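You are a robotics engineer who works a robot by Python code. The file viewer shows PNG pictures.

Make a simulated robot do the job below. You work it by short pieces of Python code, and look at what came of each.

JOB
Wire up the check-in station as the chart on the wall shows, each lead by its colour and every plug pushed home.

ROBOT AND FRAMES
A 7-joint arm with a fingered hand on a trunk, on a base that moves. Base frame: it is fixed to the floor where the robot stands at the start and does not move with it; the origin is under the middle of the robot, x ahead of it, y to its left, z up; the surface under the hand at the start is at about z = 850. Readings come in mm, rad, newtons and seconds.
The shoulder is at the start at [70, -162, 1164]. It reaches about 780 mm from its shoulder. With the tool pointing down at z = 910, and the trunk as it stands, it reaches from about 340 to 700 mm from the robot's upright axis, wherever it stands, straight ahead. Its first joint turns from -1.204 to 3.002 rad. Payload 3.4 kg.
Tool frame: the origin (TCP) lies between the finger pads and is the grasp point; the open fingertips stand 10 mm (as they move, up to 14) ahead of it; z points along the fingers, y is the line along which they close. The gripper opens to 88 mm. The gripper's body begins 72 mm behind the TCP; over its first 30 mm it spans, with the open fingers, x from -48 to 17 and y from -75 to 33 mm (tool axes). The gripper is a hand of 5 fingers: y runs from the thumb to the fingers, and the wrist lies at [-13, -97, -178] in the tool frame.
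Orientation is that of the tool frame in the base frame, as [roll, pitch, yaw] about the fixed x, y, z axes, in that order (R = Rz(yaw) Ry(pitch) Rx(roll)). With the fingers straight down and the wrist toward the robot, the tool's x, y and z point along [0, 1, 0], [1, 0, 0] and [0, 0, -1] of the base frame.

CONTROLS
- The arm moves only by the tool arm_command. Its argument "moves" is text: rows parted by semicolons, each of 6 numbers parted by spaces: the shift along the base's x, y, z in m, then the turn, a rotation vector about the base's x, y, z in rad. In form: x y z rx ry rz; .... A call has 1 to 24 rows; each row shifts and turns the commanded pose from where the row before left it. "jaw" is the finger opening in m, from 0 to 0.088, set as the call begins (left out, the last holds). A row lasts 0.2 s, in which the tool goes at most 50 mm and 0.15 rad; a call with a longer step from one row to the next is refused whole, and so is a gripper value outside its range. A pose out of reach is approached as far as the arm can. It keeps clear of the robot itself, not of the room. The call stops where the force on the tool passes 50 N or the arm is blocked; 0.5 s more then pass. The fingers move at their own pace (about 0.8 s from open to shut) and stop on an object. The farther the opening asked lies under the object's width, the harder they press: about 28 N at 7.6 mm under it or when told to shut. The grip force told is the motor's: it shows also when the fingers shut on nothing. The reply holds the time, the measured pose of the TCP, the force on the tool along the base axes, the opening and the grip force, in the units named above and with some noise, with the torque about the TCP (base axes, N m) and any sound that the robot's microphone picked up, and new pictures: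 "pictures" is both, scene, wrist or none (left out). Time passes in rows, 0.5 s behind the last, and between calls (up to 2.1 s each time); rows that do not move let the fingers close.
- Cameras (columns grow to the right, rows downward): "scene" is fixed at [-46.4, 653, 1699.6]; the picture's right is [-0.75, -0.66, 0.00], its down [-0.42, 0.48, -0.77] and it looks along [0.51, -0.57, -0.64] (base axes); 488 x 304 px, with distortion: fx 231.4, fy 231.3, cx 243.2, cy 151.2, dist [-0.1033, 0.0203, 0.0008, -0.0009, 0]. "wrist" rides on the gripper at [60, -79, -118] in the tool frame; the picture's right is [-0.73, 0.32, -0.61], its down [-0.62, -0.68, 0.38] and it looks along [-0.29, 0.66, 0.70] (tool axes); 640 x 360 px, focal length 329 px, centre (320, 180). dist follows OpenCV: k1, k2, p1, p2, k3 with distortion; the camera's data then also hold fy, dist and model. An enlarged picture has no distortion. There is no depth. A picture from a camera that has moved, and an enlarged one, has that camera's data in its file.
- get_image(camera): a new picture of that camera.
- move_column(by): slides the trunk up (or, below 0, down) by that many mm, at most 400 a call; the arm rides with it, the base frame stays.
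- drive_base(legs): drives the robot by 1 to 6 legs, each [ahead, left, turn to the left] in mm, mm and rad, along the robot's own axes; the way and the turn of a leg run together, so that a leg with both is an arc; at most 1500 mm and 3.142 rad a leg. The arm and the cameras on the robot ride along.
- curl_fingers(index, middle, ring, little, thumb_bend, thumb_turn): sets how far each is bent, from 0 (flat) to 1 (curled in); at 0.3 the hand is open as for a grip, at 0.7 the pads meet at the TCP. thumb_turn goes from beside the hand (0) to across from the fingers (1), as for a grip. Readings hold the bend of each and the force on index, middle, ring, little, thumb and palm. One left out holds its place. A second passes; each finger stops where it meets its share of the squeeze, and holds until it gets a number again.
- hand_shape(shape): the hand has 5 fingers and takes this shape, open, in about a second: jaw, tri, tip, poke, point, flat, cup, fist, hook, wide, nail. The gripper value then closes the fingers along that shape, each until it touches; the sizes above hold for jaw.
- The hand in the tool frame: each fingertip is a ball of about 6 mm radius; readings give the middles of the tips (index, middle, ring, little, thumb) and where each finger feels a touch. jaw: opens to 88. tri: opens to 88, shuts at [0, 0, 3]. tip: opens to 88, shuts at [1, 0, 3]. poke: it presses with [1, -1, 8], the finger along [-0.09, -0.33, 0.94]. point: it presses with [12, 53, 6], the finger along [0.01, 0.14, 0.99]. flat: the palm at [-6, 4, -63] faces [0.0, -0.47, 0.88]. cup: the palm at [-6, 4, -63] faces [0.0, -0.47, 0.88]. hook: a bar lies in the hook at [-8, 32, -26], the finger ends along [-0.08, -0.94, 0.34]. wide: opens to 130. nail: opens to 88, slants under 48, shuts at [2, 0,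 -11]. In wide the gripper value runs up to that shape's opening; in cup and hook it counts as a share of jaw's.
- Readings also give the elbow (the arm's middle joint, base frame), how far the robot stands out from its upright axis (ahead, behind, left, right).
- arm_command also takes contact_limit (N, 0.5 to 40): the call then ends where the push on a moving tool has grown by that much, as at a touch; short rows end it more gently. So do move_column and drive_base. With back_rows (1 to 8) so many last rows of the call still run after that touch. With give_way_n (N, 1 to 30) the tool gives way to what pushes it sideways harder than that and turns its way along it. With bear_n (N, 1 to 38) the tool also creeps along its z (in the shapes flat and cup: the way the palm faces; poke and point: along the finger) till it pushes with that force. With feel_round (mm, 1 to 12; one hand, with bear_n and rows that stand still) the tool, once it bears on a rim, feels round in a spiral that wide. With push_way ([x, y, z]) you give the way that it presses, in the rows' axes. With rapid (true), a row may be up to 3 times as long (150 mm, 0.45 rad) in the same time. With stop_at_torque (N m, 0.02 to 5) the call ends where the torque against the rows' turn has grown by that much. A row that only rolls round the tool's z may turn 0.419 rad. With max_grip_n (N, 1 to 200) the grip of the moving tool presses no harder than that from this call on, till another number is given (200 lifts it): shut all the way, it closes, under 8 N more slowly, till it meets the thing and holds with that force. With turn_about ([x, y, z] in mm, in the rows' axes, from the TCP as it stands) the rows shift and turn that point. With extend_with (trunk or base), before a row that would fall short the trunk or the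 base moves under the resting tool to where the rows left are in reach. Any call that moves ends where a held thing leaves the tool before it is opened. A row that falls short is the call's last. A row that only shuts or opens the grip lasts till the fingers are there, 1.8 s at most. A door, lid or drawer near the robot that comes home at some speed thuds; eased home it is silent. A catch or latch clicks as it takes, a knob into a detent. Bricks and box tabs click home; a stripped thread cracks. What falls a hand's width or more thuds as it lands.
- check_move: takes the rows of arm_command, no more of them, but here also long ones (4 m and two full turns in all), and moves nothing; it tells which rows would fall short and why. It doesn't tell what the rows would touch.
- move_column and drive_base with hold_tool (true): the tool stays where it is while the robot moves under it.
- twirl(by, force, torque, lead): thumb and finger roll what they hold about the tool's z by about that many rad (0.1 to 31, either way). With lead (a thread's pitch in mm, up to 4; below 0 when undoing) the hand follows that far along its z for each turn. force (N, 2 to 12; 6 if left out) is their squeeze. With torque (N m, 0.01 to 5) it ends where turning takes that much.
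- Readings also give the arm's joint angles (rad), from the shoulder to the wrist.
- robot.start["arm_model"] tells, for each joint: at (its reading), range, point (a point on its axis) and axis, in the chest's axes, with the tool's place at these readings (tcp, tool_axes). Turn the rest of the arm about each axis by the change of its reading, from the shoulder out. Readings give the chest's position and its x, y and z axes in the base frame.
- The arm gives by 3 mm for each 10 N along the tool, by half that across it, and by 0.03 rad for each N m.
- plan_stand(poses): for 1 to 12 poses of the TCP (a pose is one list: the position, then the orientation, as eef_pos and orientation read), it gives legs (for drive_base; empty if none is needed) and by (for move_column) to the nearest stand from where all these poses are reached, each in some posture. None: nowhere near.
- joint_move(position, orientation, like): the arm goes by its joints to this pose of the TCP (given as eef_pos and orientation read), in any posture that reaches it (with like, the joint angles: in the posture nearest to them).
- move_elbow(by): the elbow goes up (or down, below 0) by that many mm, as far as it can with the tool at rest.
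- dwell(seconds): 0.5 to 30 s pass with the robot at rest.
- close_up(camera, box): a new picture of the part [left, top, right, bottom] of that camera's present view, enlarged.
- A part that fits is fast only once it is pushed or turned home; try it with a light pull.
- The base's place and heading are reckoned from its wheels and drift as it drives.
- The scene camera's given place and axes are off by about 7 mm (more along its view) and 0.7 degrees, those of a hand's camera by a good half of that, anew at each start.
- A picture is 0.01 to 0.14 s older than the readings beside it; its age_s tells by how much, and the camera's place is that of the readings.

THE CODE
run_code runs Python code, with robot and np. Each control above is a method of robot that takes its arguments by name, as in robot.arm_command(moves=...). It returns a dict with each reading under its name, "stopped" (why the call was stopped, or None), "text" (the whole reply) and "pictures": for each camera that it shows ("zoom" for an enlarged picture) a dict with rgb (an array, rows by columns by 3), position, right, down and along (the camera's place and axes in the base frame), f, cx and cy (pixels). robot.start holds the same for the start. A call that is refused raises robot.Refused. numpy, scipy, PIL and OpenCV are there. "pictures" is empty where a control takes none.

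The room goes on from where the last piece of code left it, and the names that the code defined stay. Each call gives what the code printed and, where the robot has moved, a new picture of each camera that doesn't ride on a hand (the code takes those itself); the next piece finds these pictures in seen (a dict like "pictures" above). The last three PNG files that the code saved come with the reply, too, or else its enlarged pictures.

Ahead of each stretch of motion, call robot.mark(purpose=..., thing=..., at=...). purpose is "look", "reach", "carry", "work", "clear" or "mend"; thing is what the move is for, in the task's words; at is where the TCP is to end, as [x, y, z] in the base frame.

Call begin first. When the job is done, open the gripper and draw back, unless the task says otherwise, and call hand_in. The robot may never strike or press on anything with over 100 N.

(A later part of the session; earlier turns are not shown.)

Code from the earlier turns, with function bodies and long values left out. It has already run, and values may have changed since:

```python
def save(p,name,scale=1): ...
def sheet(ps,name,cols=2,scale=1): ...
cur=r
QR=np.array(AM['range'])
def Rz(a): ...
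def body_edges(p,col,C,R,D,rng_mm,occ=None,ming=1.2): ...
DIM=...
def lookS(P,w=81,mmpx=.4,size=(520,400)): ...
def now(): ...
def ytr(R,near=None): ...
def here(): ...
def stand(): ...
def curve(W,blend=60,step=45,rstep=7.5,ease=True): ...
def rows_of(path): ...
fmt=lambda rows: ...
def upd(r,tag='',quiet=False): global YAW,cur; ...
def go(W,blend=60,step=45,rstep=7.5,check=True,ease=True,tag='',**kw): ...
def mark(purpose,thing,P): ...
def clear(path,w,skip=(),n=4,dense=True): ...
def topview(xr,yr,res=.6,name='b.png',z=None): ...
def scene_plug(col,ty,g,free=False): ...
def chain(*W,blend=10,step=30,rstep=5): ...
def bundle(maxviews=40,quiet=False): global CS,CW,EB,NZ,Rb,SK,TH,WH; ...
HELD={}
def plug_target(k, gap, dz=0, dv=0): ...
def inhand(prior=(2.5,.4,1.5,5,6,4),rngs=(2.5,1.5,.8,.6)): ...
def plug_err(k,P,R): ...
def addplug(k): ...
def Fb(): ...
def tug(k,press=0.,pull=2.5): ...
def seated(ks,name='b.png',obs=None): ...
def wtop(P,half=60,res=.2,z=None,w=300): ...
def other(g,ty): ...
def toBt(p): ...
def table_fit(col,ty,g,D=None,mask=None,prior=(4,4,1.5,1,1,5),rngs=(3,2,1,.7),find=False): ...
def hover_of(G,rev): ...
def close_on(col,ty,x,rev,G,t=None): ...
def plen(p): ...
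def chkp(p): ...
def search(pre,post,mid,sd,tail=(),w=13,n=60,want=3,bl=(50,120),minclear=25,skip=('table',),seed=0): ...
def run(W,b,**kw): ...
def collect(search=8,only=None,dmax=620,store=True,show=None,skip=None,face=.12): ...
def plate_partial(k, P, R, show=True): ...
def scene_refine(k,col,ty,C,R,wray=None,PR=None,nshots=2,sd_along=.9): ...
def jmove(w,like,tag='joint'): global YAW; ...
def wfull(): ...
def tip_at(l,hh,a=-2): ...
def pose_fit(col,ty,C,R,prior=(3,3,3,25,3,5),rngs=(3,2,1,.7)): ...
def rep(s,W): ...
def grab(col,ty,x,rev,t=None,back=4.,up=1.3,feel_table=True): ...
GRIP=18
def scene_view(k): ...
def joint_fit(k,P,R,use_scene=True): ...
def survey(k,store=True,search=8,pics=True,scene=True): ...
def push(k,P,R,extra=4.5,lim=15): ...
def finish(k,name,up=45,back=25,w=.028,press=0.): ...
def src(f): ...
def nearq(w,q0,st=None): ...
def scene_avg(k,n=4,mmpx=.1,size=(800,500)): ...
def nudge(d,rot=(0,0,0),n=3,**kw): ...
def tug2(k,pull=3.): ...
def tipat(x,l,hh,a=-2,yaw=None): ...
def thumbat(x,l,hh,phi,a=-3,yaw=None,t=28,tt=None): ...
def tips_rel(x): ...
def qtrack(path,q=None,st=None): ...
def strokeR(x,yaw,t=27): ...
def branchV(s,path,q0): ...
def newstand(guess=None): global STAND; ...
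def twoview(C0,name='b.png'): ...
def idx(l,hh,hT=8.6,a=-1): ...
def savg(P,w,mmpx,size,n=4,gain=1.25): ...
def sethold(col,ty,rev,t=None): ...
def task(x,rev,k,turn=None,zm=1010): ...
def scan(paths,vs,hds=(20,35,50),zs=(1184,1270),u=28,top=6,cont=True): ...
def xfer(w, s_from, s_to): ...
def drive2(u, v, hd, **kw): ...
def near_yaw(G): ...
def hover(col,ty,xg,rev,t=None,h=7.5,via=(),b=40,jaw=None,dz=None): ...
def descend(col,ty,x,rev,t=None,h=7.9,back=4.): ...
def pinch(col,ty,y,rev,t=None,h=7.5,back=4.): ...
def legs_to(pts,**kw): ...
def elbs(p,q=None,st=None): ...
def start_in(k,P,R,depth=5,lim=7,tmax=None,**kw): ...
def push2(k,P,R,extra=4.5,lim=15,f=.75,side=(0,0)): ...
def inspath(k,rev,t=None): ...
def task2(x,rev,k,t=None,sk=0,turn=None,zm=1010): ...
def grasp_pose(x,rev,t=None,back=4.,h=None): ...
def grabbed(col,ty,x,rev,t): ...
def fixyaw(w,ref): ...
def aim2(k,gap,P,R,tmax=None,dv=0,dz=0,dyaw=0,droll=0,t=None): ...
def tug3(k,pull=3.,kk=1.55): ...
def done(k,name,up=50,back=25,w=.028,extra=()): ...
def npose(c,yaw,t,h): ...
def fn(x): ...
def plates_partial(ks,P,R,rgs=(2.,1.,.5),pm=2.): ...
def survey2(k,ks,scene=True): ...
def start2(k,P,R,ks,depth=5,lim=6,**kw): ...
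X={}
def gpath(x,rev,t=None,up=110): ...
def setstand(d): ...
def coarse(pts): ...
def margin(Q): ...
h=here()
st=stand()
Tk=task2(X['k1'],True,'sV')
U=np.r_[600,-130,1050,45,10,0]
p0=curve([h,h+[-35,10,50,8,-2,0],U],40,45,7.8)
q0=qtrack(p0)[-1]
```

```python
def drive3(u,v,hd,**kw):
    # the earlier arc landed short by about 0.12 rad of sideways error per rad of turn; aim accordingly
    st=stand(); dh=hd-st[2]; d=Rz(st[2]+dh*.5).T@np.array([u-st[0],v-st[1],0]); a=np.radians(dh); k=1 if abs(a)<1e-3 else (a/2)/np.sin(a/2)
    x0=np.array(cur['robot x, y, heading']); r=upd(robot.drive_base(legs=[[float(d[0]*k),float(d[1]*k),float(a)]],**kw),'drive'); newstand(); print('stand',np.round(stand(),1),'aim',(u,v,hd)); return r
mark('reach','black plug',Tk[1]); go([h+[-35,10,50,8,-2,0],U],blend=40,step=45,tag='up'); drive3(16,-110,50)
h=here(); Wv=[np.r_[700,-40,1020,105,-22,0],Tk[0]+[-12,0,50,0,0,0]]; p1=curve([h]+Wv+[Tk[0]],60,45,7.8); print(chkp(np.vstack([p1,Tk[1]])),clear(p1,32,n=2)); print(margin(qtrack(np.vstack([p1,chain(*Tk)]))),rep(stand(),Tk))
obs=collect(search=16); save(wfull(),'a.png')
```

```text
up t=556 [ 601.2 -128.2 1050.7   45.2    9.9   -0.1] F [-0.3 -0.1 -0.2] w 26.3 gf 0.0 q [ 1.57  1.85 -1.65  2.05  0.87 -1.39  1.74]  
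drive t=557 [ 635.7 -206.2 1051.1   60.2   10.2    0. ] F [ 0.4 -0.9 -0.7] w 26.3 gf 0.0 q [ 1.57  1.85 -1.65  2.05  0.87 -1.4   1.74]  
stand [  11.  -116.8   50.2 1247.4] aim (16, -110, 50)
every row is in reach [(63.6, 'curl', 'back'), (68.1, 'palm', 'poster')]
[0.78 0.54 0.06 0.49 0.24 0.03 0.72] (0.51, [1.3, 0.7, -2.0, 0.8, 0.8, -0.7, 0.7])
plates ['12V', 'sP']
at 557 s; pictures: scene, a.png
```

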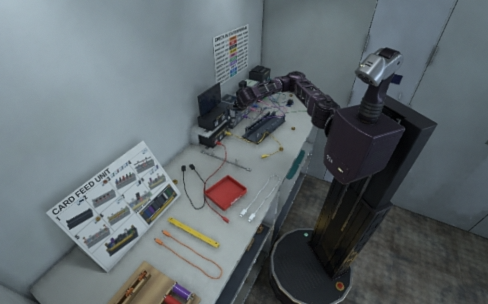

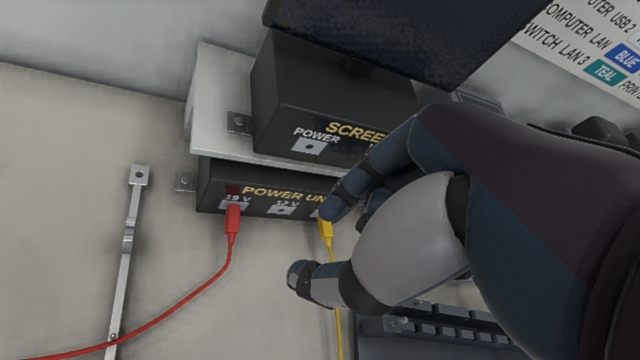

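```python
bundle(quiet=True); print(stand())
x=hover('black','V',X['k1'],True,via=Wv,b=60,jaw=.033)
```

```text
CW [-2.1   1.5  -2.02  0.96 -2.63  6.  ] sd [0.41 0.23 0.46 0.5  0.31 0.37] WH [27.13 19.16] EB [-0.02 -0.13] stand [ 2.95  6.57 11.85] rms [0.5, 0.3, 0.4, 0.2, 0.3, 0.3, 0.5, 0.4, 0.3, 0.3, 0.4, 0.5, 0.4, 0.4, 0.4, 0.3, 0.6, 0.3, 0.4, 0.3, 0.3, 0.8, 0.3, 0.5, 0.5, 0.3, 0.4, 0.7, 0.5, 0.6, 0.1, 0.2]
(np.float64(12.592041641731285), np.float64(-111.67844927633705), np.float64(50.246737008109406), 1247.4)
every row is in reach [(63.6, 'curl', 'back'), (68.1, 'palm', 'poster')] [(27.0, 'curl', 'table'), (45.6, 'cam', 'tray')]
hover t=561 [776.6  40.1 902.8 126.2 -35.3   0.1] F [ 0.5  0.3 -0.1] w 33.4 gf 0.0 q [ 1.24  0.79 -1.72  0.86  0.65 -0.84  0.7 ]  
plug [781.65  36.26 -53.22] z 0.3 tilt [ 0.5  -0.05] err 0.055 n 187
moved by [0.14 0.81 0.26]
at 561 s; pictures: scene, b.png
```

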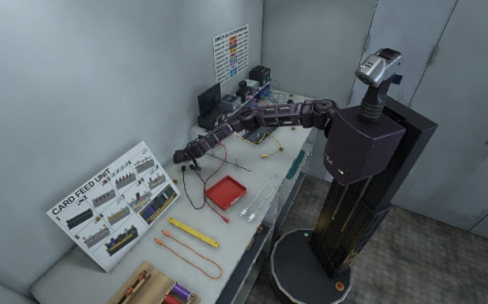

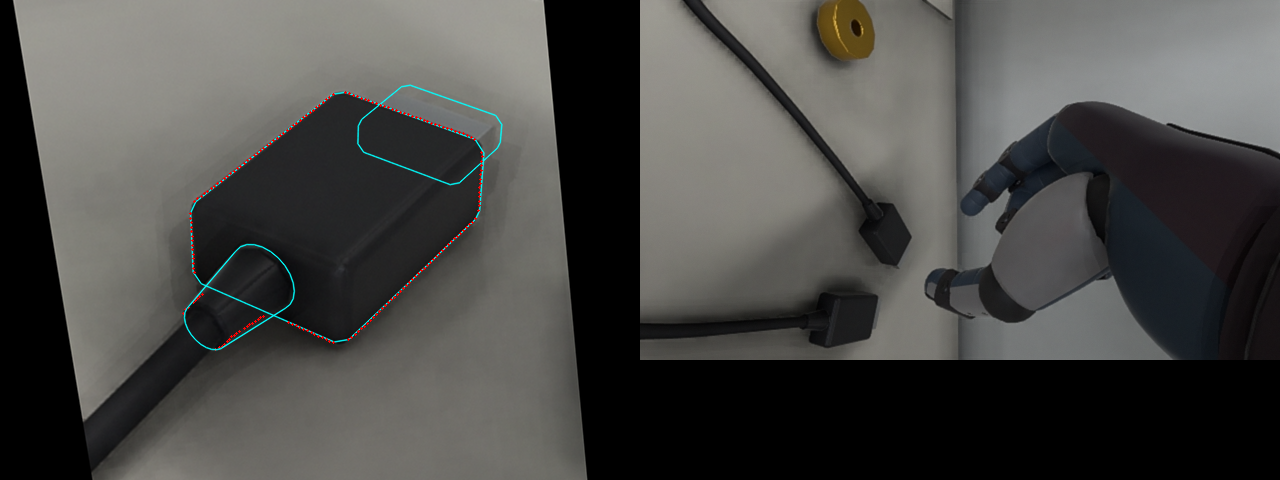

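```python
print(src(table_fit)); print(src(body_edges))
best_=[]
for Wd in (20.1,20.65):
    for Th in (10.1,10.6,11.1):
        Dv=[29.65,Wd,Th,1.5,9,14,4.5,1]; y_,im=table_fit('black','V',x,D=Dv,prior=(4,4,1.5,1,1,5)); print(Wd,Th)
```

```text
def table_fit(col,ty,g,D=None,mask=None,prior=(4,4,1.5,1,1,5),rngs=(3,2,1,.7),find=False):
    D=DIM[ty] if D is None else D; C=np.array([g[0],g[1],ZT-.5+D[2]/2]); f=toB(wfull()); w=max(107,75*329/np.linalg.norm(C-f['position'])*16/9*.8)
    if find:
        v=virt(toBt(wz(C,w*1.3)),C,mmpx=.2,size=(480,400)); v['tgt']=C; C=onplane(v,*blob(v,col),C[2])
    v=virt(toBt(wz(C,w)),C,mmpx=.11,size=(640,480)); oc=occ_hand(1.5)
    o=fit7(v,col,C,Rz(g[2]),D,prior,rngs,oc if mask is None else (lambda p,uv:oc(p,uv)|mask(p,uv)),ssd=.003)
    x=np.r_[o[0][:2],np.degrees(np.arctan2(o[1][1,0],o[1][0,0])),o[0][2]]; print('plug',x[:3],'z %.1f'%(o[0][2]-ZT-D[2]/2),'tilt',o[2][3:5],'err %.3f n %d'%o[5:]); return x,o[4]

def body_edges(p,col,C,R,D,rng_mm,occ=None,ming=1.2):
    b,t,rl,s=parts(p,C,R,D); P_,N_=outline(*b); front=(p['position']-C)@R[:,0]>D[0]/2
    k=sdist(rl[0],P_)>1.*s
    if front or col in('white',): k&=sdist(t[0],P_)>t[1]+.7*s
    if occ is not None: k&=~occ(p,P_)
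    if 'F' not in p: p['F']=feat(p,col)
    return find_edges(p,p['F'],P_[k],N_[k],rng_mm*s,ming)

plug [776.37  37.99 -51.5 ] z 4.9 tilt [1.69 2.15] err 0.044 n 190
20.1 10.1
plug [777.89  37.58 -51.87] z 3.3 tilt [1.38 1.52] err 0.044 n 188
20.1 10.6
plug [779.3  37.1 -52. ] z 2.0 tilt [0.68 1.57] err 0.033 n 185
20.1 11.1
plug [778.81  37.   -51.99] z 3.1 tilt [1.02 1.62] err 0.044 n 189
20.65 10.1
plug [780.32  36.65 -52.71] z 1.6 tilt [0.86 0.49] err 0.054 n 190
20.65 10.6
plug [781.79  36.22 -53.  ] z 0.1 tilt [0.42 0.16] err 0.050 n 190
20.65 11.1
at 561 s; pictures: 2611_zoom.png, 2613_zoom.png, 2615_zoom.png
```

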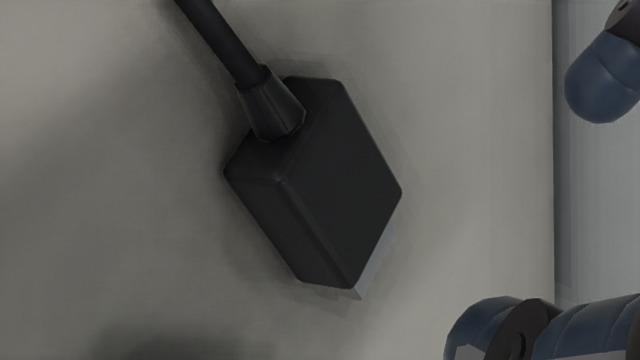

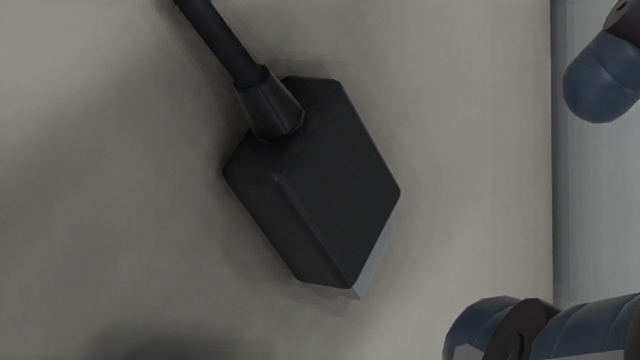

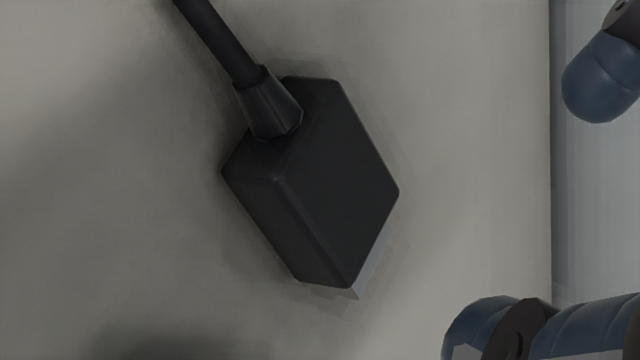

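```python
for Dv in ([29.65,20.65,11.55,1.5,9,14,4.5,1],[29.65,19.65,11.55,1.5,9,14,4.5,1],[29.65,20.65,12.,1.5,9,14,4.5,1]):
    y_,im=table_fit('black','V',x,D=Dv,prior=(4,4,1.5,1,1,5))
DIM['V']=[29.65,20.65,11.55,1.5,9,14,4.5,1]; x,im=table_fit('black','V',x,prior=(4,4,.7,1,1,5)); save(dict(rgb=im),'a.png'); x=x[:3]
y,G=descend('black','V',x,True)
```

```text
plug [782.88  35.88 -53.3 ] z -1.0 tilt [-0.33  0.13] err 0.029 n 191
plug [778.54  37.4  -51.54] z 2.3 tilt [0.6  2.61] err 0.043 n 183
plug [783.89  35.52 -53.62] z -2.0 tilt [-0.9   0.09] err 0.047 n 190
plug [782.79  35.91 -53.28] z -0.9 tilt [-0.34  0.16] err 0.032 n 191
down t=562 [781.5  38.4 860.7 126.8 -34.8  -0.3] F [0.6 0.2 0.7] w 33.4 gf 0.0 q [ 1.14  0.68 -1.7   0.63  0.66 -0.69  0.68]  
plug [783.54  35.01 -53.6 ] z -2.8 tilt [ 0.2  -0.08] err 0.026 n 109
index [-2.5 24.   7.3] thumb [ -2.5 -22.7   7.9]
at 562 s; pictures: scene, a.png, b.png
```

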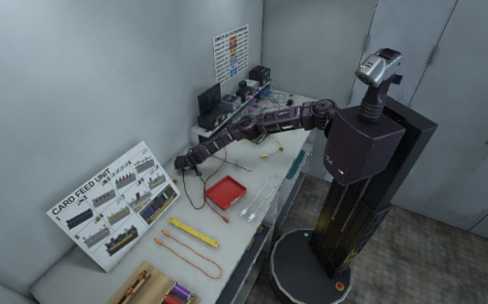

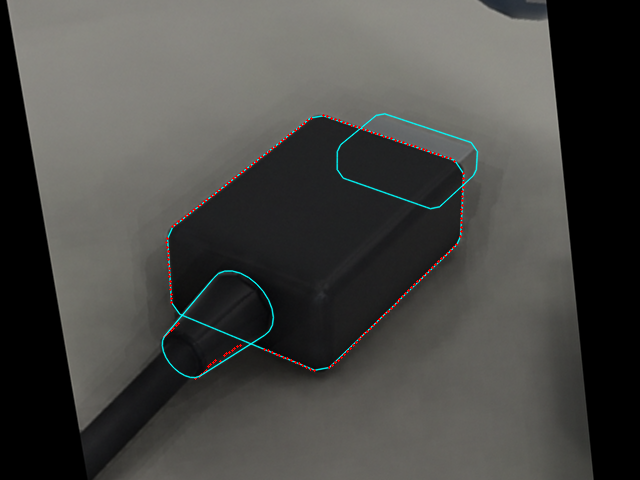

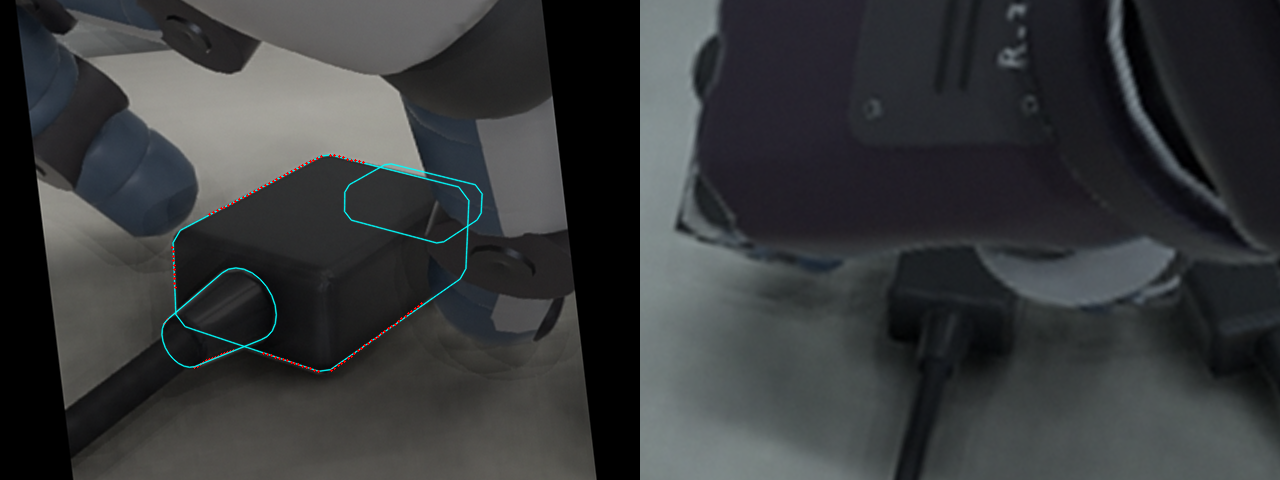

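```python
pinch('black','V',y,True,h=6.9)
```

```text
grip t=564 [779.8  41.4 860.1 126.3 -34.8  -0.3] F [0.  0.1 1.6] w 15.2 gf 16.7 q [ 1.14  0.67 -1.7   0.61  0.66 -0.69  0.68]  mean force: [0.29, 0.22, 0.97] | touch: [[1.4, 10.5, 4.1], -, -, -, [-0.3, -11.7, 1.9]]
in hand: ball [-4.94 -0.19  1.39] rpy [-1.06 -0.75  0.88] scale -0.7 sd [0.6  0.37 0.29 0.75 0.79 1.16] err 0.032 n 96
in hand: ball [-4.89 -0.09  1.3 ] rpy [-1.31 -1.01  0.53] scale -0.6 sd [0.6  0.37 0.29 0.73 0.71 1.08] err 0.031 n 97
[1.3, 12.6, 3.2] [-0.1, -14.9, 2.3]
at 564 s; pictures: scene, b.png
```

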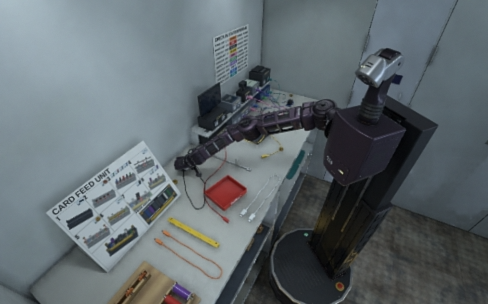

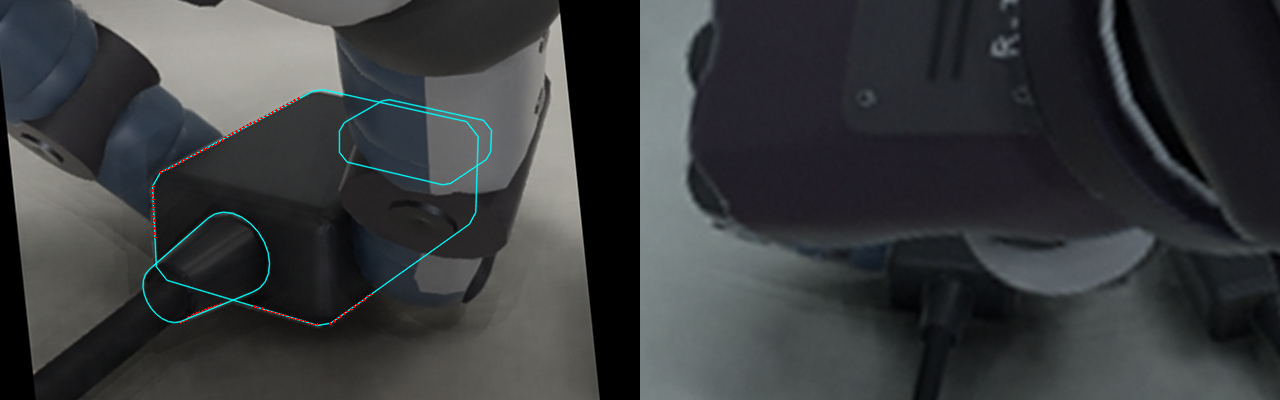

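```python
h=here(); Hv=plug_target('sV',16,30); tail=[plug_target('sV',4),plug_target('sV',-14)]
for Wp in ([h+[-12,0,100,3,0,0],np.r_[690,-100,1035,152,-35,0],Hv+[-25,30,25,-4,0,0],Hv],[h+[-12,0,100,3,0,0],np.r_[715,-90,1050,165,-35,0],Hv+[-20,30,25,0,0,0],Hv]):
    p=curve([h]+Wp,60,45,7.8); pp=np.vstack([p]+tail); Q=qtrack(pp); print(len(pp),chkp(pp)[:300],clear(p[2:],20,n=2),Q[-1].round(2),margin(Q))
```

```text
17 every row is in reach [(36.6, 'itip', 'upper'), (36.9, 'ttip', 'upper')] [ 2.07  1.71 -2.57  0.75  2.86 -0.94 -2.38] [0.89 0.57 0.   0.45 0.   0.48 0.63]
17 every row is in reach [(36.6, 'itip', 'upper'), (36.9, 'ttip', 'upper')] [ 2.07  1.71 -2.57  0.75  2.86 -0.94 -2.38] [0.89 0.59 0.   0.45 0.   0.48 0.63]
at 564 s; pictures: scene
```

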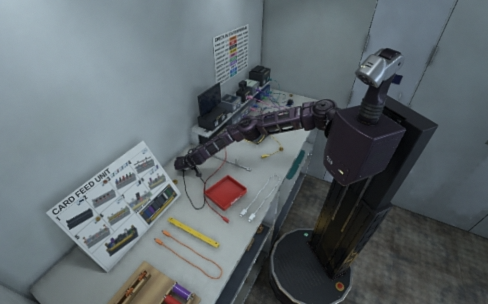

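```python
Wp=[h+[-12,0,100,3,0,0],np.r_[690,-100,1035,152,-35,0],Hv+[-25,30,25,-4,0,0],Hv]
mark('carry','black plug',tail[0]); run(Wp,60,tag='carry'); Hs=dict(HELD); im=inhand(); obs=collect(search=8)
sheet([im,wfull()],'b.png',2); save(savg([620,-40,880],280,.6,(1200,800),2),'a.png')
```

```text
carry t=568 [ 712.7 -321.8 1005.   179.4  -34.1   -1.4] F [0.  0.5 0.2] w 16.1 gf 8.3 q [ 1.9   1.94 -2.03  1.12  2.34 -0.91 -2.04]  touch: [[0.7, 9.1, 3.7], -, -, -, [0.0, -12.0, 2.4]]
in hand: ball [-4.64 -0.19  1.82] rpy [-1.74 -7.03 -0.95] scale -1.0 sd [0.55 0.36 0.29 0.48 0.46 0.54] err 0.016 n 112
plates ['12V']
at 570 s; pictures: scene, b.png, a.png
```

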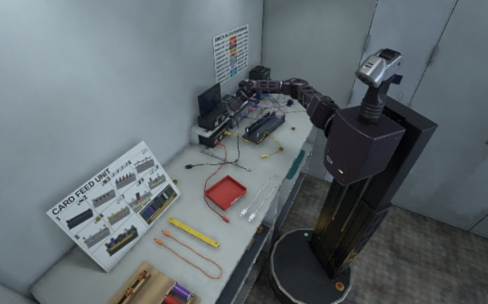

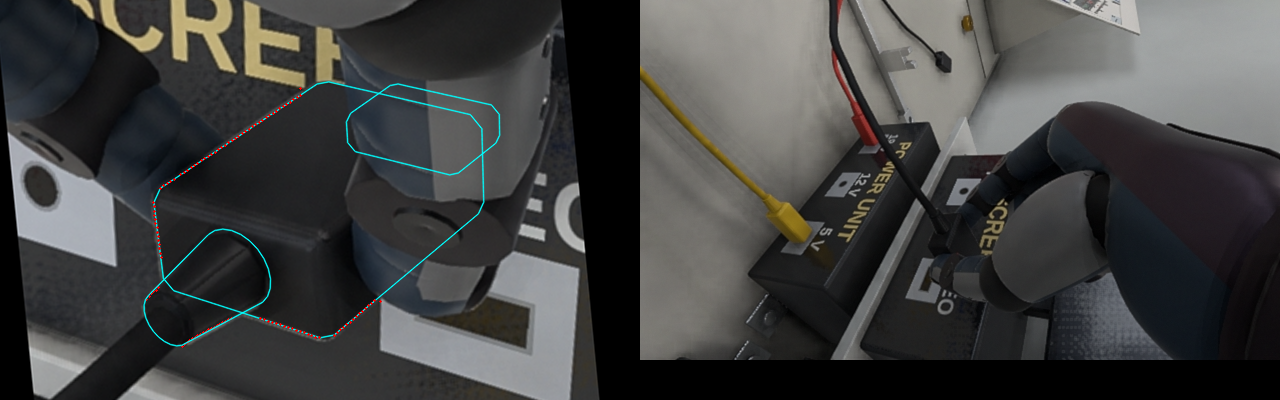

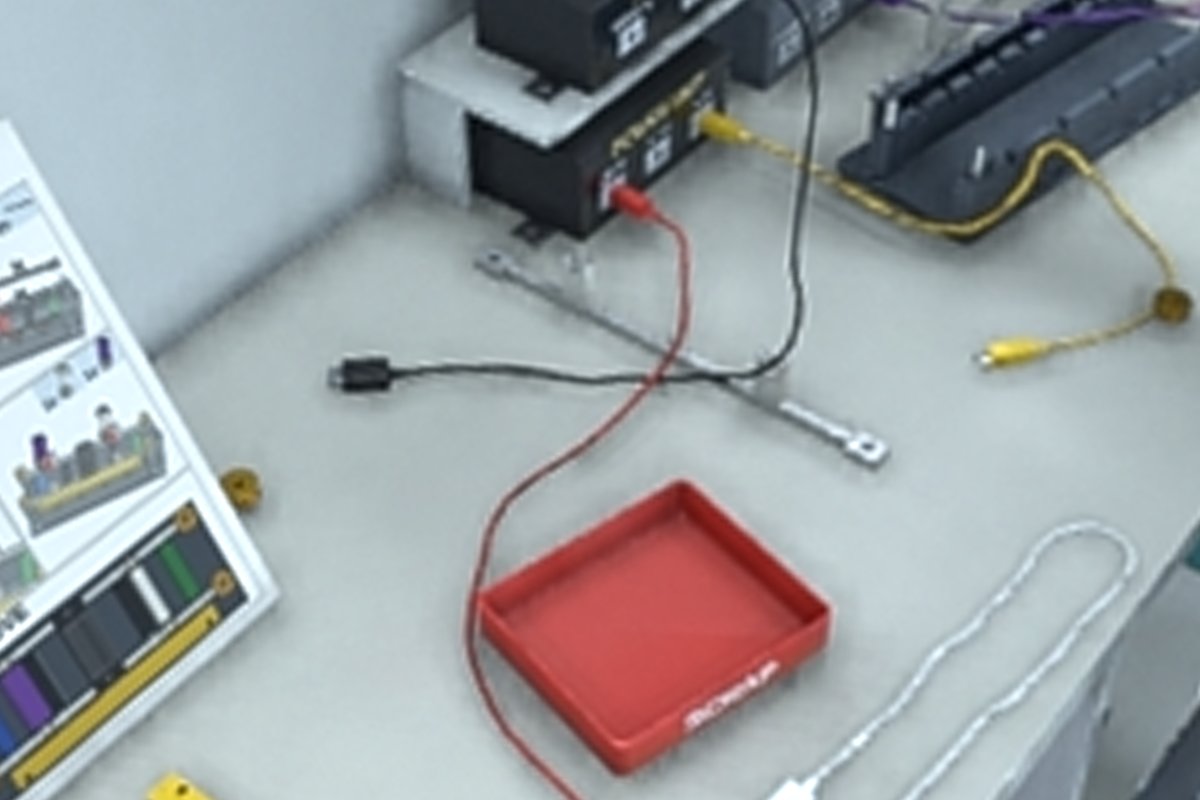

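```python
im=inhand(); P,R,pi=plates_partial(['sV','sP','12V'],*now()); plug_err('sV',P,R); im=inhand(); print(robot.dwell.__doc__ if False else '')
sheet([im]+pi,'b.png',2)
```

```text
in hand: ball [-4.63 -0.16  1.78] rpy [ -2.1  -12.04  -1.27] scale -1.0 sd [0.49 0.36 0.32 0.53 0.47 0.49] err 0.022 n 115
plates [[9, 24, 24, 7], [2, 13, 24, 24], [24, 24, 24, 24]] hand-reading [ 0.06 -0.89  0.11] [-2.03 -0.59  1.13] sd [0.18 0.06 0.08]
nose - socket [-13.07  -1.98  34.24] plug rpy [ -0.87 -11.16  -1.88]
in hand: ball [-4.54 -0.11  1.75] rpy [ -1.75 -13.44  -1.08] scale -1.2 sd [0.45 0.36 0.36 0.57 0.5  0.5 ] err 0.028 n 118
at 574 s; pictures: b.png
```

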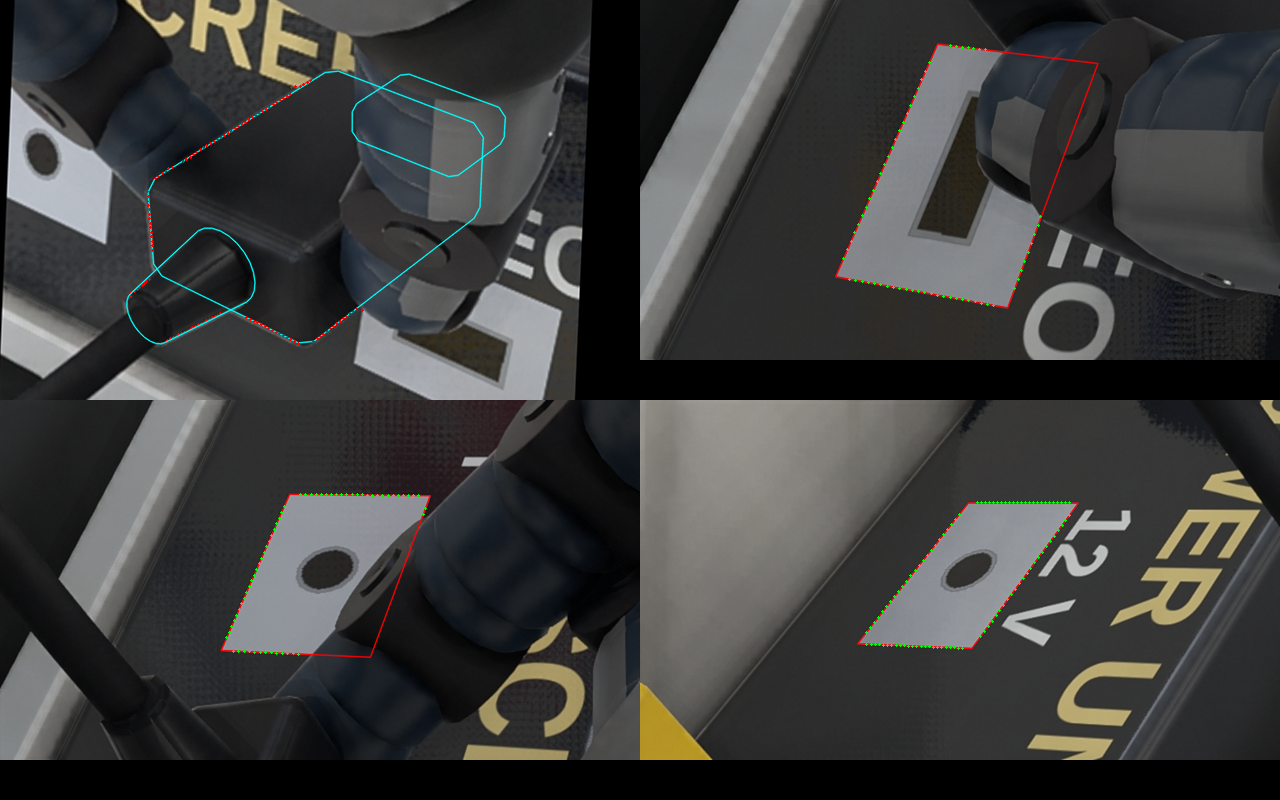

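```python
import inspect
print(here(), stand())
print(HELD)
```

```text
[ 712.69 -321.8  1005.    179.44  -34.1    -1.4 ] (np.float64(12.65400118114679), np.float64(-111.38491730963595), np.float64(50.13214544908324), 1247.6)
{'col': 'black', 'ty': 'V', 'rev': True, 't': np.float64(-35.0), 'C': array([-2.98, -1.42,  5.95]), 'R': array([[-0.93, -0.  , -0.37],
       [-0.02,  1.  ,  0.03],
       [ 0.37,  0.04, -0.93]])}
at 574 s; pictures: none, as the robot has not moved
```

```python
p=wfull(); save(p,'a.png')
```

```text
at 574 s; pictures: a.png
```

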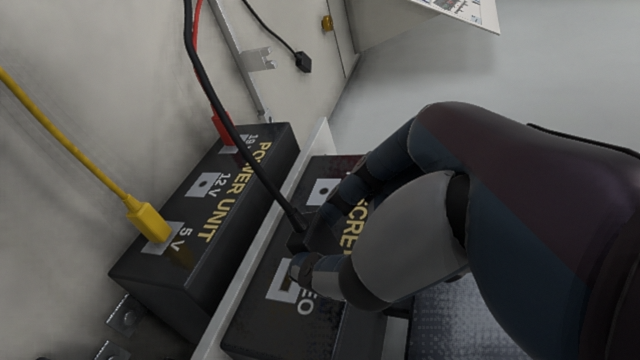

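```python
im=inhand(prior=(2.5,.4,1.5,5,10,4)); im=inhand()
print(cur['grip_width'],cur.get('grip_force'),cur['fingertips'],cur.get('finger_forces'))
print(cur['text'][-900:])
sheet([im,lookS(np.r_[712,-322,1000],50,.2,(640,400))],'b.png',2)
```

```text
in hand: ball [-4.   -0.26  1.82] rpy [ -0.9  -13.15  -2.83] scale -1.3 sd [0.45 0.36 0.37 0.62 0.53 0.54] err 0.027 n 120
in hand: ball [-3.87 -0.15  1.7 ] rpy [ -0.99 -13.08  -2.8 ] scale -1.4 sd [0.43 0.36 0.37 0.6  0.52 0.52] err 0.030 n 117
16.1 None [[1.3, 12.6, 3.2], [-7.2, -1.7, -48.9], [-21.5, -3.9, -56.3], [-31.4, -4.5, -59.0], [-0.1, -16.2, 2.1]] None
time_s: 567.7
eef_pos: [763.6, -174.3, 1005.0]
orientation: [3.112, 0.595, -2.96]
ft_force: [-0.1, 0.5, 0.2]
moment: [0.0, 0.0, 0.0]
grip_width: 16.1
gripper_force: 8.3
shape: tip
bend: [0.63, 1.0, 1.0, 1.0, 0.61, 1.0]
finger forces: [7.7, 0.0, 0.1, 0.0, 7.5, 0.0]
fingertips: [[1.3, 12.6, 3.2], [-7.2, -1.7, -48.9], [-21.5, -3.9, -56.3], [-31.4, -4.5, -59.0], [-0.1, -16.2, 2.1]]
touch: [[0.7, 9.1, 3.7], -, -, -, [0.0, -12.0, 2.4]]
joint angles: [1.901, 1.939, -2.026, 1.115, 2.339, -0.911, -2.035]
elbow: [439.7, -333.1, 1204.7]
joints allow a turn about the tool's z of: [1.571, -1.222]
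trunk travel left (down, up): [-734.0, 206.0]
robot x, y, heading: [35.2, -113.0, 1.083]
stands out: [307.0, 261.0, 261.0, 716.0]
chest position: [40.1, -113.7, 1247.6]
chest axes: [[0.4675, 0.884, 0.0005], [-0.884, 0.4675, 0.0029], [0.0024, -0.0018, 1.0]]
at 574 s; pictures: b.png
```

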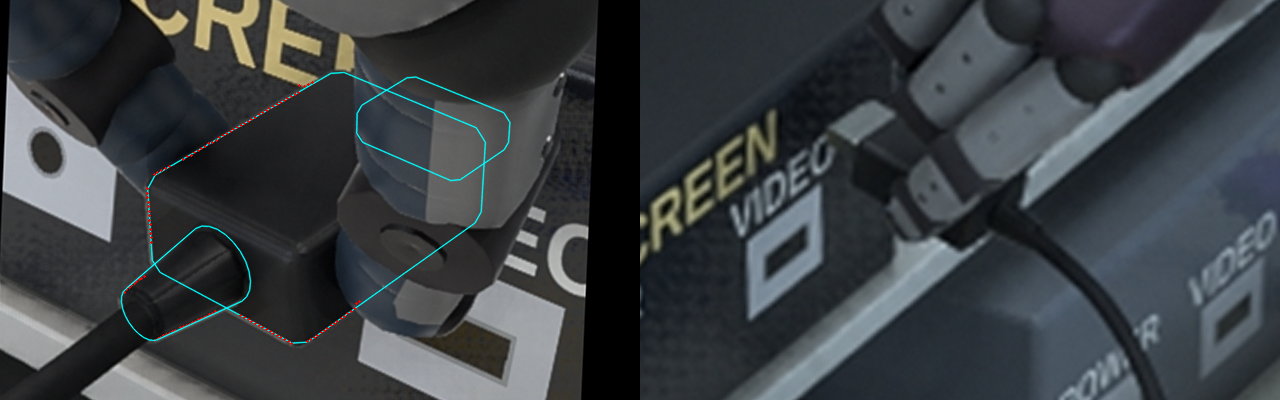

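```python
print(GRIP, DIM['V'])
P,R,ims=plates_partial(['sV','sP','12V'],*now()); plug_err('sV',P,R)
for t in (-35,-33,-31,-29):
    for g in (4,-2,-9):
        A=aim2('sV',g,P,R,t=t); print(t,g,A,clear([A],20,n=3))
```

```text
18 [29.65, 20.65, 11.55, 1.5, 9, 14, 4.5, 1]
plates [[9, 24, 24, 7], [2, 13, 24, 24], [24, 24, 24, 24]] hand-reading [ 0.08 -0.89  0.12] [-2.05 -0.45  1.11] sd [0.18 0.06 0.08]
nose - socket [-13.91  -2.73  34.67] plug rpy [  0.22 -12.18  -3.43]
-35 4 [ 722.51 -320.62  969.89  182.57  -35.     -1.4 ] [(15.7, 'curl', 'upper'), (19.7, 'ttip', 'shelf'), (21.2, 'itip', 'shelf')]
-35 -2 [ 728.51 -320.62  969.89  182.57  -35.     -1.4 ] [(9.7, 'curl', 'upper'), (15.7, 'ttip', 'shelf'), (16.8, 'ttip', 'upper')]
-35 -9 [ 735.51 -320.62  969.89  182.57  -35.     -1.4 ] [(2.7, 'curl', 'upper'), (9.8, 'ttip', 'upper'), (11.2, 'itip', 'upper')]
-33 4 [ 722.46 -320.64  970.88  182.57  -33.     -1.4 ] [(14.0, 'curl', 'upper'), (20.5, 'ttip', 'shelf'), (21.9, 'itip', 'shelf')]
-33 -2 [ 728.46 -320.64  970.88  182.57  -33.     -1.4 ] [(8.0, 'curl', 'upper'), (16.5, 'ttip', 'shelf'), (17.0, 'ttip', 'upper')]
-33 -9 [ 735.46 -320.64  970.88  182.57  -33.     -1.4 ] [(1.1, 'curl', 'upper'), (10.0, 'ttip', 'upper'), (11.3, 'itip', 'upper')]
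-31 4 [ 722.44 -320.67  971.87  182.57  -31.     -1.4 ] [(12.3, 'curl', 'upper'), (21.2, 'ttip', 'shelf'), (22.6, 'itip', 'shelf')]
-31 -2 [ 728.44 -320.67  971.87  182.57  -31.     -1.4 ] [(6.3, 'curl', 'upper'), (17.1, 'ttip', 'upper'), (17.3, 'ttip', 'shelf')]
-31 -9 [ 735.44 -320.67  971.87  182.57  -31.     -1.4 ] [(-0.5, 'curl', 'upper'), (10.1, 'ttip', 'upper'), (11.4, 'itip', 'upper')]
-29 4 [ 722.45 -320.69  972.87  182.57  -29.     -1.4 ] [(10.5, 'curl', 'upper'), (21.9, 'ttip', 'shelf'), (23.1, 'ttip', 'upper')]
-29 -2 [ 728.45 -320.69  972.87  182.57  -29.     -1.4 ] [(4.6, 'curl', 'upper'), (17.1, 'ttip', 'upper'), (18.1, 'ttip', 'shelf')]
-29 -9 [ 735.45 -320.69  972.87  182.57  -29.     -1.4 ] [(-2.0, 'curl', 'upper'), (10.1, 'ttip', 'upper'), (11.5, 'itip', 'upper')]
at 574 s; pictures: 2670_zoom.png, 2672_zoom.png, 2673_zoom.png
```

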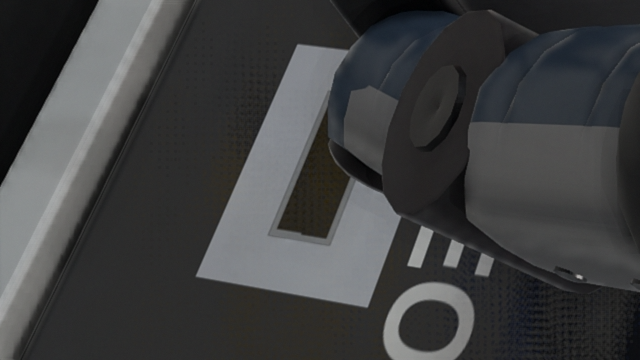

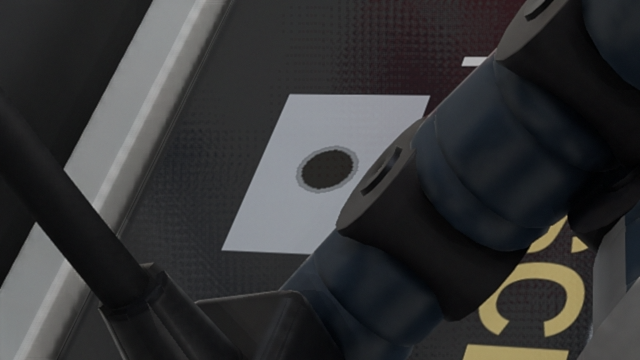

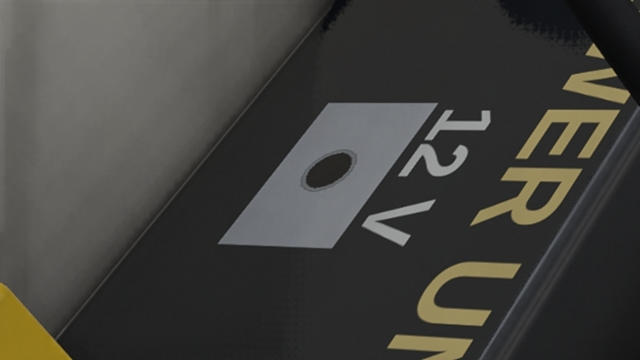

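```python
A=aim2('sV',4.0,P,R,t=-28); print(A,clear([A],20,n=2))
mark('carry','black plug to the screen video socket',plug_target('sV',-9))
go([A+[-5,0,6,0,0,0],A],blend=8,step=14,tag='line up',jaw=0.0,max_grip_n=GRIP)
print(cur['gripper_force'],cur['grip_width'])
P,R=survey2('sV',['sV','sP','12V'])
```

```text
[ 722.47 -320.7   973.36  182.57  -28.     -1.4 ] [(9.7, 'curl', 'upper'), (22.3, 'ttip', 'shelf')]
line up t=576 [ 720.3 -319.4  975.9  182.8  -27.7   -1.1] F [-0.3 -0.   0.3] w 16.5 gf 8.1 q [ 2.06  1.78 -2.35  0.83  2.54 -1.05 -2.18]  touch: [[1.3, 10.0, 3.6], -, -, -, [0.9, -12.2, 2.0]]
8.1 16.5
in hand: ball [-4.36 -0.11  1.47] rpy [ -1.73 -13.35  -1.95] scale -1.5 sd [0.43 0.36 0.37 0.69 0.55 0.57] err 0.021 n 119
plates [[1, 24, 7, 0], [0, 0, 0, 0], [24, 24, 24, 24]] hand-reading [-0.59 -1.62 -1.56] [-1.76 -0.55 -0.02] sd [0.34 0.15 0.17]
nose - socket [-6.45  1.2   0.9 ] plug rpy [-0.71 -6.12  0.89]
joint: change [-0.04 -0.11  0.1  -0.31 -0.15 -0.23] scale -1.3 grow -0.17 dP [ 0.03 -0.03  0.06] n 118 36
nose - socket [-6.47  0.96  1.12] plug rpy [-1.   -6.28  0.64]
tips [0.5, 13.2, 3.3] [1.1, -16.4, 2.4]
at 576 s; pictures: scene, b.png
```

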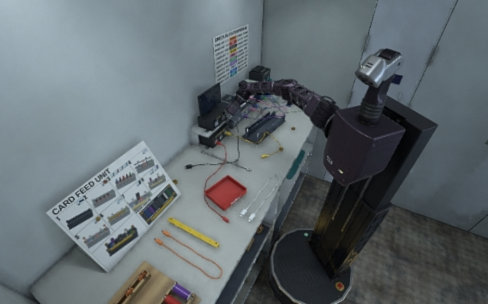

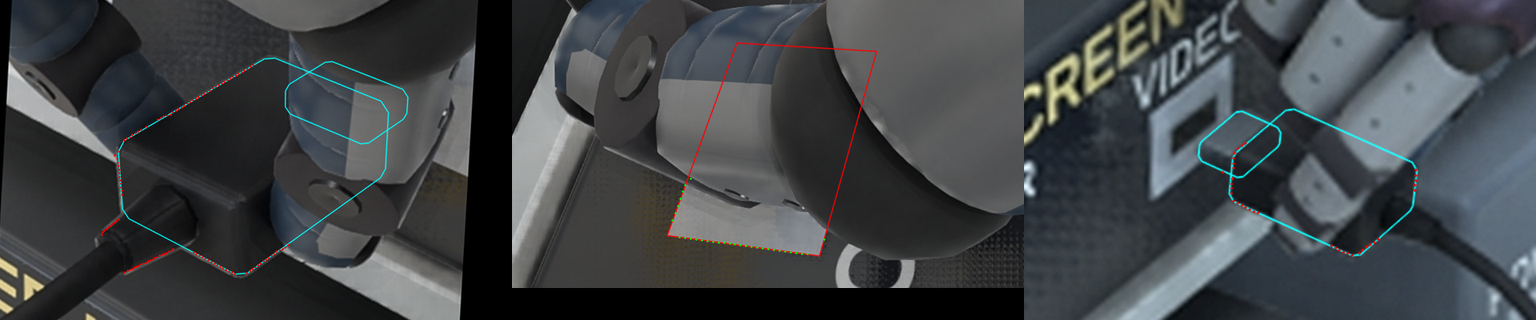

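```python
P,R=start2('sV',P,R,['sV','12V'],depth=3.5,lim=4.5,t=-28)
```

```text
nose - socket [-6.47  0.96  1.12] plug rpy [-1.   -6.28  0.64]
start t=578 [ 729.6 -319.3  973.5  182.1  -28.    -2.4] F [-3.2 -0.2 -1.2] w 16.5 gf 17.2 q [ 2.52  1.82 -2.56  0.71  2.31 -1.16 -2.14]  touch: [[1.2, 9.2, 3.8], -, -, -, [1.3, -12.6, 2.5]]
in hand: ball [-3.47 -0.03  1.1 ] rpy [ -1.71 -12.12  -1.34] scale -0.6 sd [0.43 0.36 0.36 0.68 0.56 0.58] err 0.037 n 121
plates [[0, 23, 2, 0], [24, 24, 24, 24]] hand-reading [-0.84 -2.71 -0.06] [-1.8  -0.45  0.53] sd [0.35 0.18 0.24]
nose - socket [ 1.65  0.56 -0.9 ] plug rpy [ 0.61 -5.15  0.81]
joint: change [ 0.28 -0.3   0.25 -0.73 -0.18 -1.57] scale -0.1 grow -0.09 dP [ 0.1  -0.04  0.13] n 112 38
nose - socket [ 1.99 -0.43 -0.43] plug rpy [-0.05 -5.32 -0.79]
tips [1.3, 12.5, 4.4] [0.9, -14.9, 2.6]
at 578 s; pictures: scene, b.png
```

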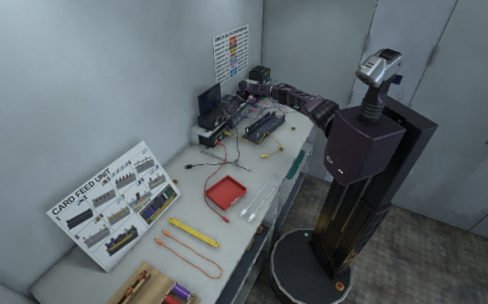

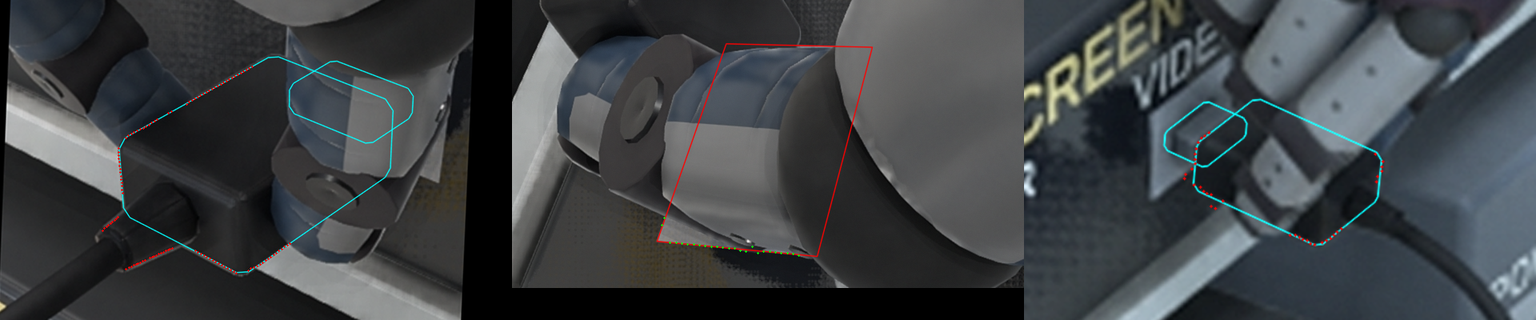

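```python
h=here(); print(h)
W1=h+[2.0,0.1,2.3,0,-2.5,.3]; W2=h+[4.5,0.1,2.6,0,-5,.6]
path=np.vstack([np.linspace(h,W1,4),np.linspace(W1,W2,4)[1:]])
print(chkp(path)[:100])
r=upd(robot.arm_command(moves=fmt(rows_of(path)),contact_limit=8),'push')
P,R=survey2('sV',['sV','12V']); print(clear([np.r_[P,ytr(R)]],20,n=2))
```

```text
[ 729.56 -319.33  973.5   182.12  -28.04   -2.41]
every row is in reach
push t=580 [ 729.9 -319.   974.4  182.1  -32.9   -2. ] F [-8.1  1.4 -0.1] w 14.5 gf 18.3 q [ 2.43  1.88 -2.41  0.82  2.26 -1.08 -2.15]  touch: [[1.1, 10.0, 3.1], -, -, -, [1.1, -10.9, 3.1]]
in hand: ball [-3.24 -0.13  1.97] rpy [-0.19 -5.57 -5.05] scale -0.7 sd [0.42 0.36 0.35 0.5  0.4  0.47] err 0.025 n 113
plates [[0, 24, 4, 0], [24, 24, 24, 24]] hand-reading [ 0.47 -2.64  0.66] [-0.25 -0.43  0.08] sd [0.34 0.17 0.18]
nose - socket [ 2.89 -0.61 -0.28] plug rpy [ 1.72 -3.33 -3.01]
joint: change [ 0.05 -0.01 -0.02  0.06 -0.06 -0.09] scale -0.6 grow -0.18 dP [ 0.08 -0.02  0.1 ] n 111 37
nose - socket [ 3.02 -0.69 -0.17] plug rpy [ 1.78 -3.39 -3.09]
tips [0.1, 12.7, 3.5] [2.3, -14.8, 1.7]
[(6.8, 'curl', 'upper'), (15.1, 'ttip', 'upper')]
at 580 s; pictures: scene, b.png
```

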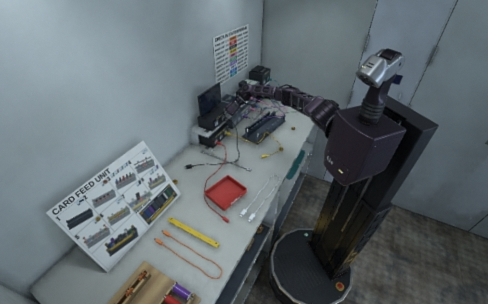

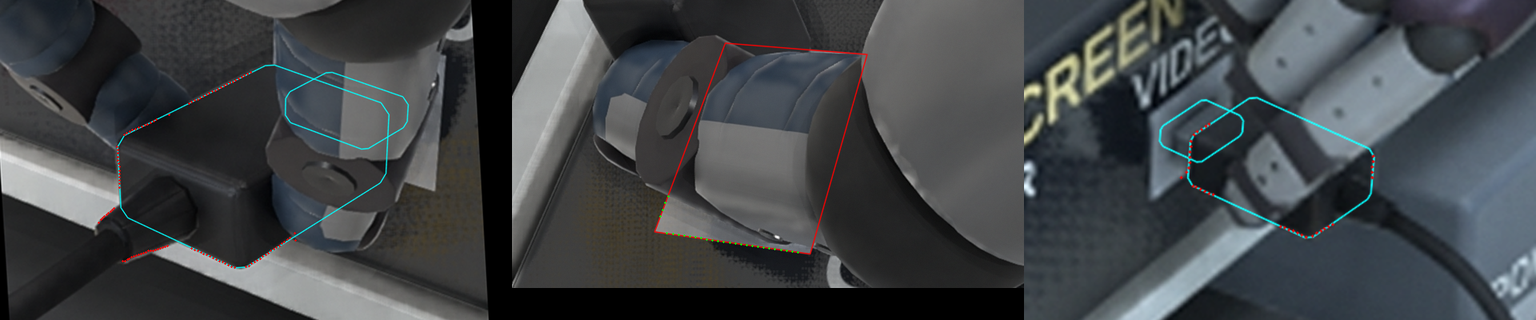

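```python
def push3(k,P,R,ks,extra=4.5,lim=15,f=.75,side=(0,0),first=2):
    e,Rp=plug_err(k,P,R); D=DIM[HELD['ty']]; d=D[4]-.3-e[0]+extra; L=D[4]+D[0]/2+2.5-e[0]/2; ax=(R@HELD['R'])[:,0]
    lat=np.clip(f*L*ax[1:],-2.2,2.2)+side; n=max(3,int((d-first)/1.4))
    rows=nudge([first,*lat],n=2)+nudge([d-first,0,0],n=n); print('lat',lat,'d %.1f'%d)
    upd(robot.arm_command(moves=fmt(rows),contact_limit=lim),'push'); return survey2(k,ks)
P,R=push3('sV',P,R,['sV','12V'],extra=2.5,lim=10,f=1.0,first=0.3); print(clear([np.r_[P,ytr(R)]],20,n=2))
```

```text
nose - socket [ 3.02 -0.69 -0.17] plug rpy [ 1.78 -3.39 -3.09]
lat [-1.36  1.44] d 8.2
push t=582 [ 736.2 -321.4  975.6  182.1  -32.7   -2.2] F [-12.6   1.9  -1.9] w 14.5 gf 18.2 q [ 2.52  1.84 -2.51  0.74  2.29 -1.11 -2.18]  touch: [[1.7, 9.8, 3.5], -, -, -, [1.3, -11.6, 2.7]] | heard: snap
in hand: ball [-2.99 -0.11  2.11] rpy [-2.19 -0.67 -3.69] scale -0.9 sd [0.44 0.37 0.31 0.53 0.43 0.59] err 0.042 n 106
plates [[0, 8, 1, 3], [24, 24, 24, 24]] hand-reading [ 0.51 -1.41  1.96] [-1.47 -1.02  1.1 ] sd [0.35 0.21 0.35]
nose - socket [ 8.88 -0.75 -0.16] plug rpy [-0.23  1.65 -1.46]
joint: change [-0.31 -0.24  0.15 -0.05  0.17  0.18] scale -1.0 grow -0.17 dP [ 0.05 -0.05  0.11] n 108 37
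nose - socket [ 8.62 -0.96  0.04] plug rpy [-0.28  1.82 -1.28]
tips [1.1, 13.1, 3.1] [1.0, -14.4, 2.1]
[(2.4, 'curl', 'upper'), (8.8, 'ttip', 'upper')]
at 582 s; pictures: scene, b.png
```

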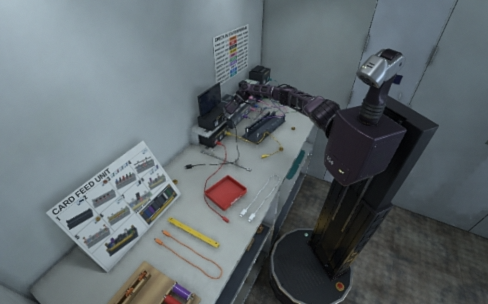

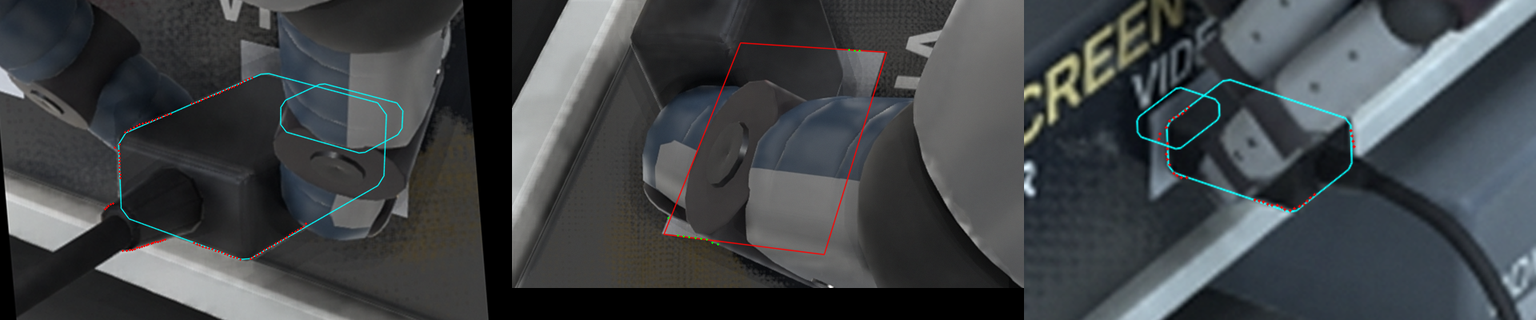

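```python
F=tug3('sV',3.5)
```

```text
pull t=583 [ 733.5 -321.3  974.9  181.8  -33.1   -2. ] F [ 4.4 -1.6 -2.5] w 14.0 gf 18.3 q [ 2.4   1.89 -2.38  0.85  2.24 -1.07 -2.13]  touch: [[0.3, 8.8, 3.6], -, -, -, [-1.6, -11.9, 1.7]]
pull 4.4 N
at 583 s; pictures: scene, a.png
```

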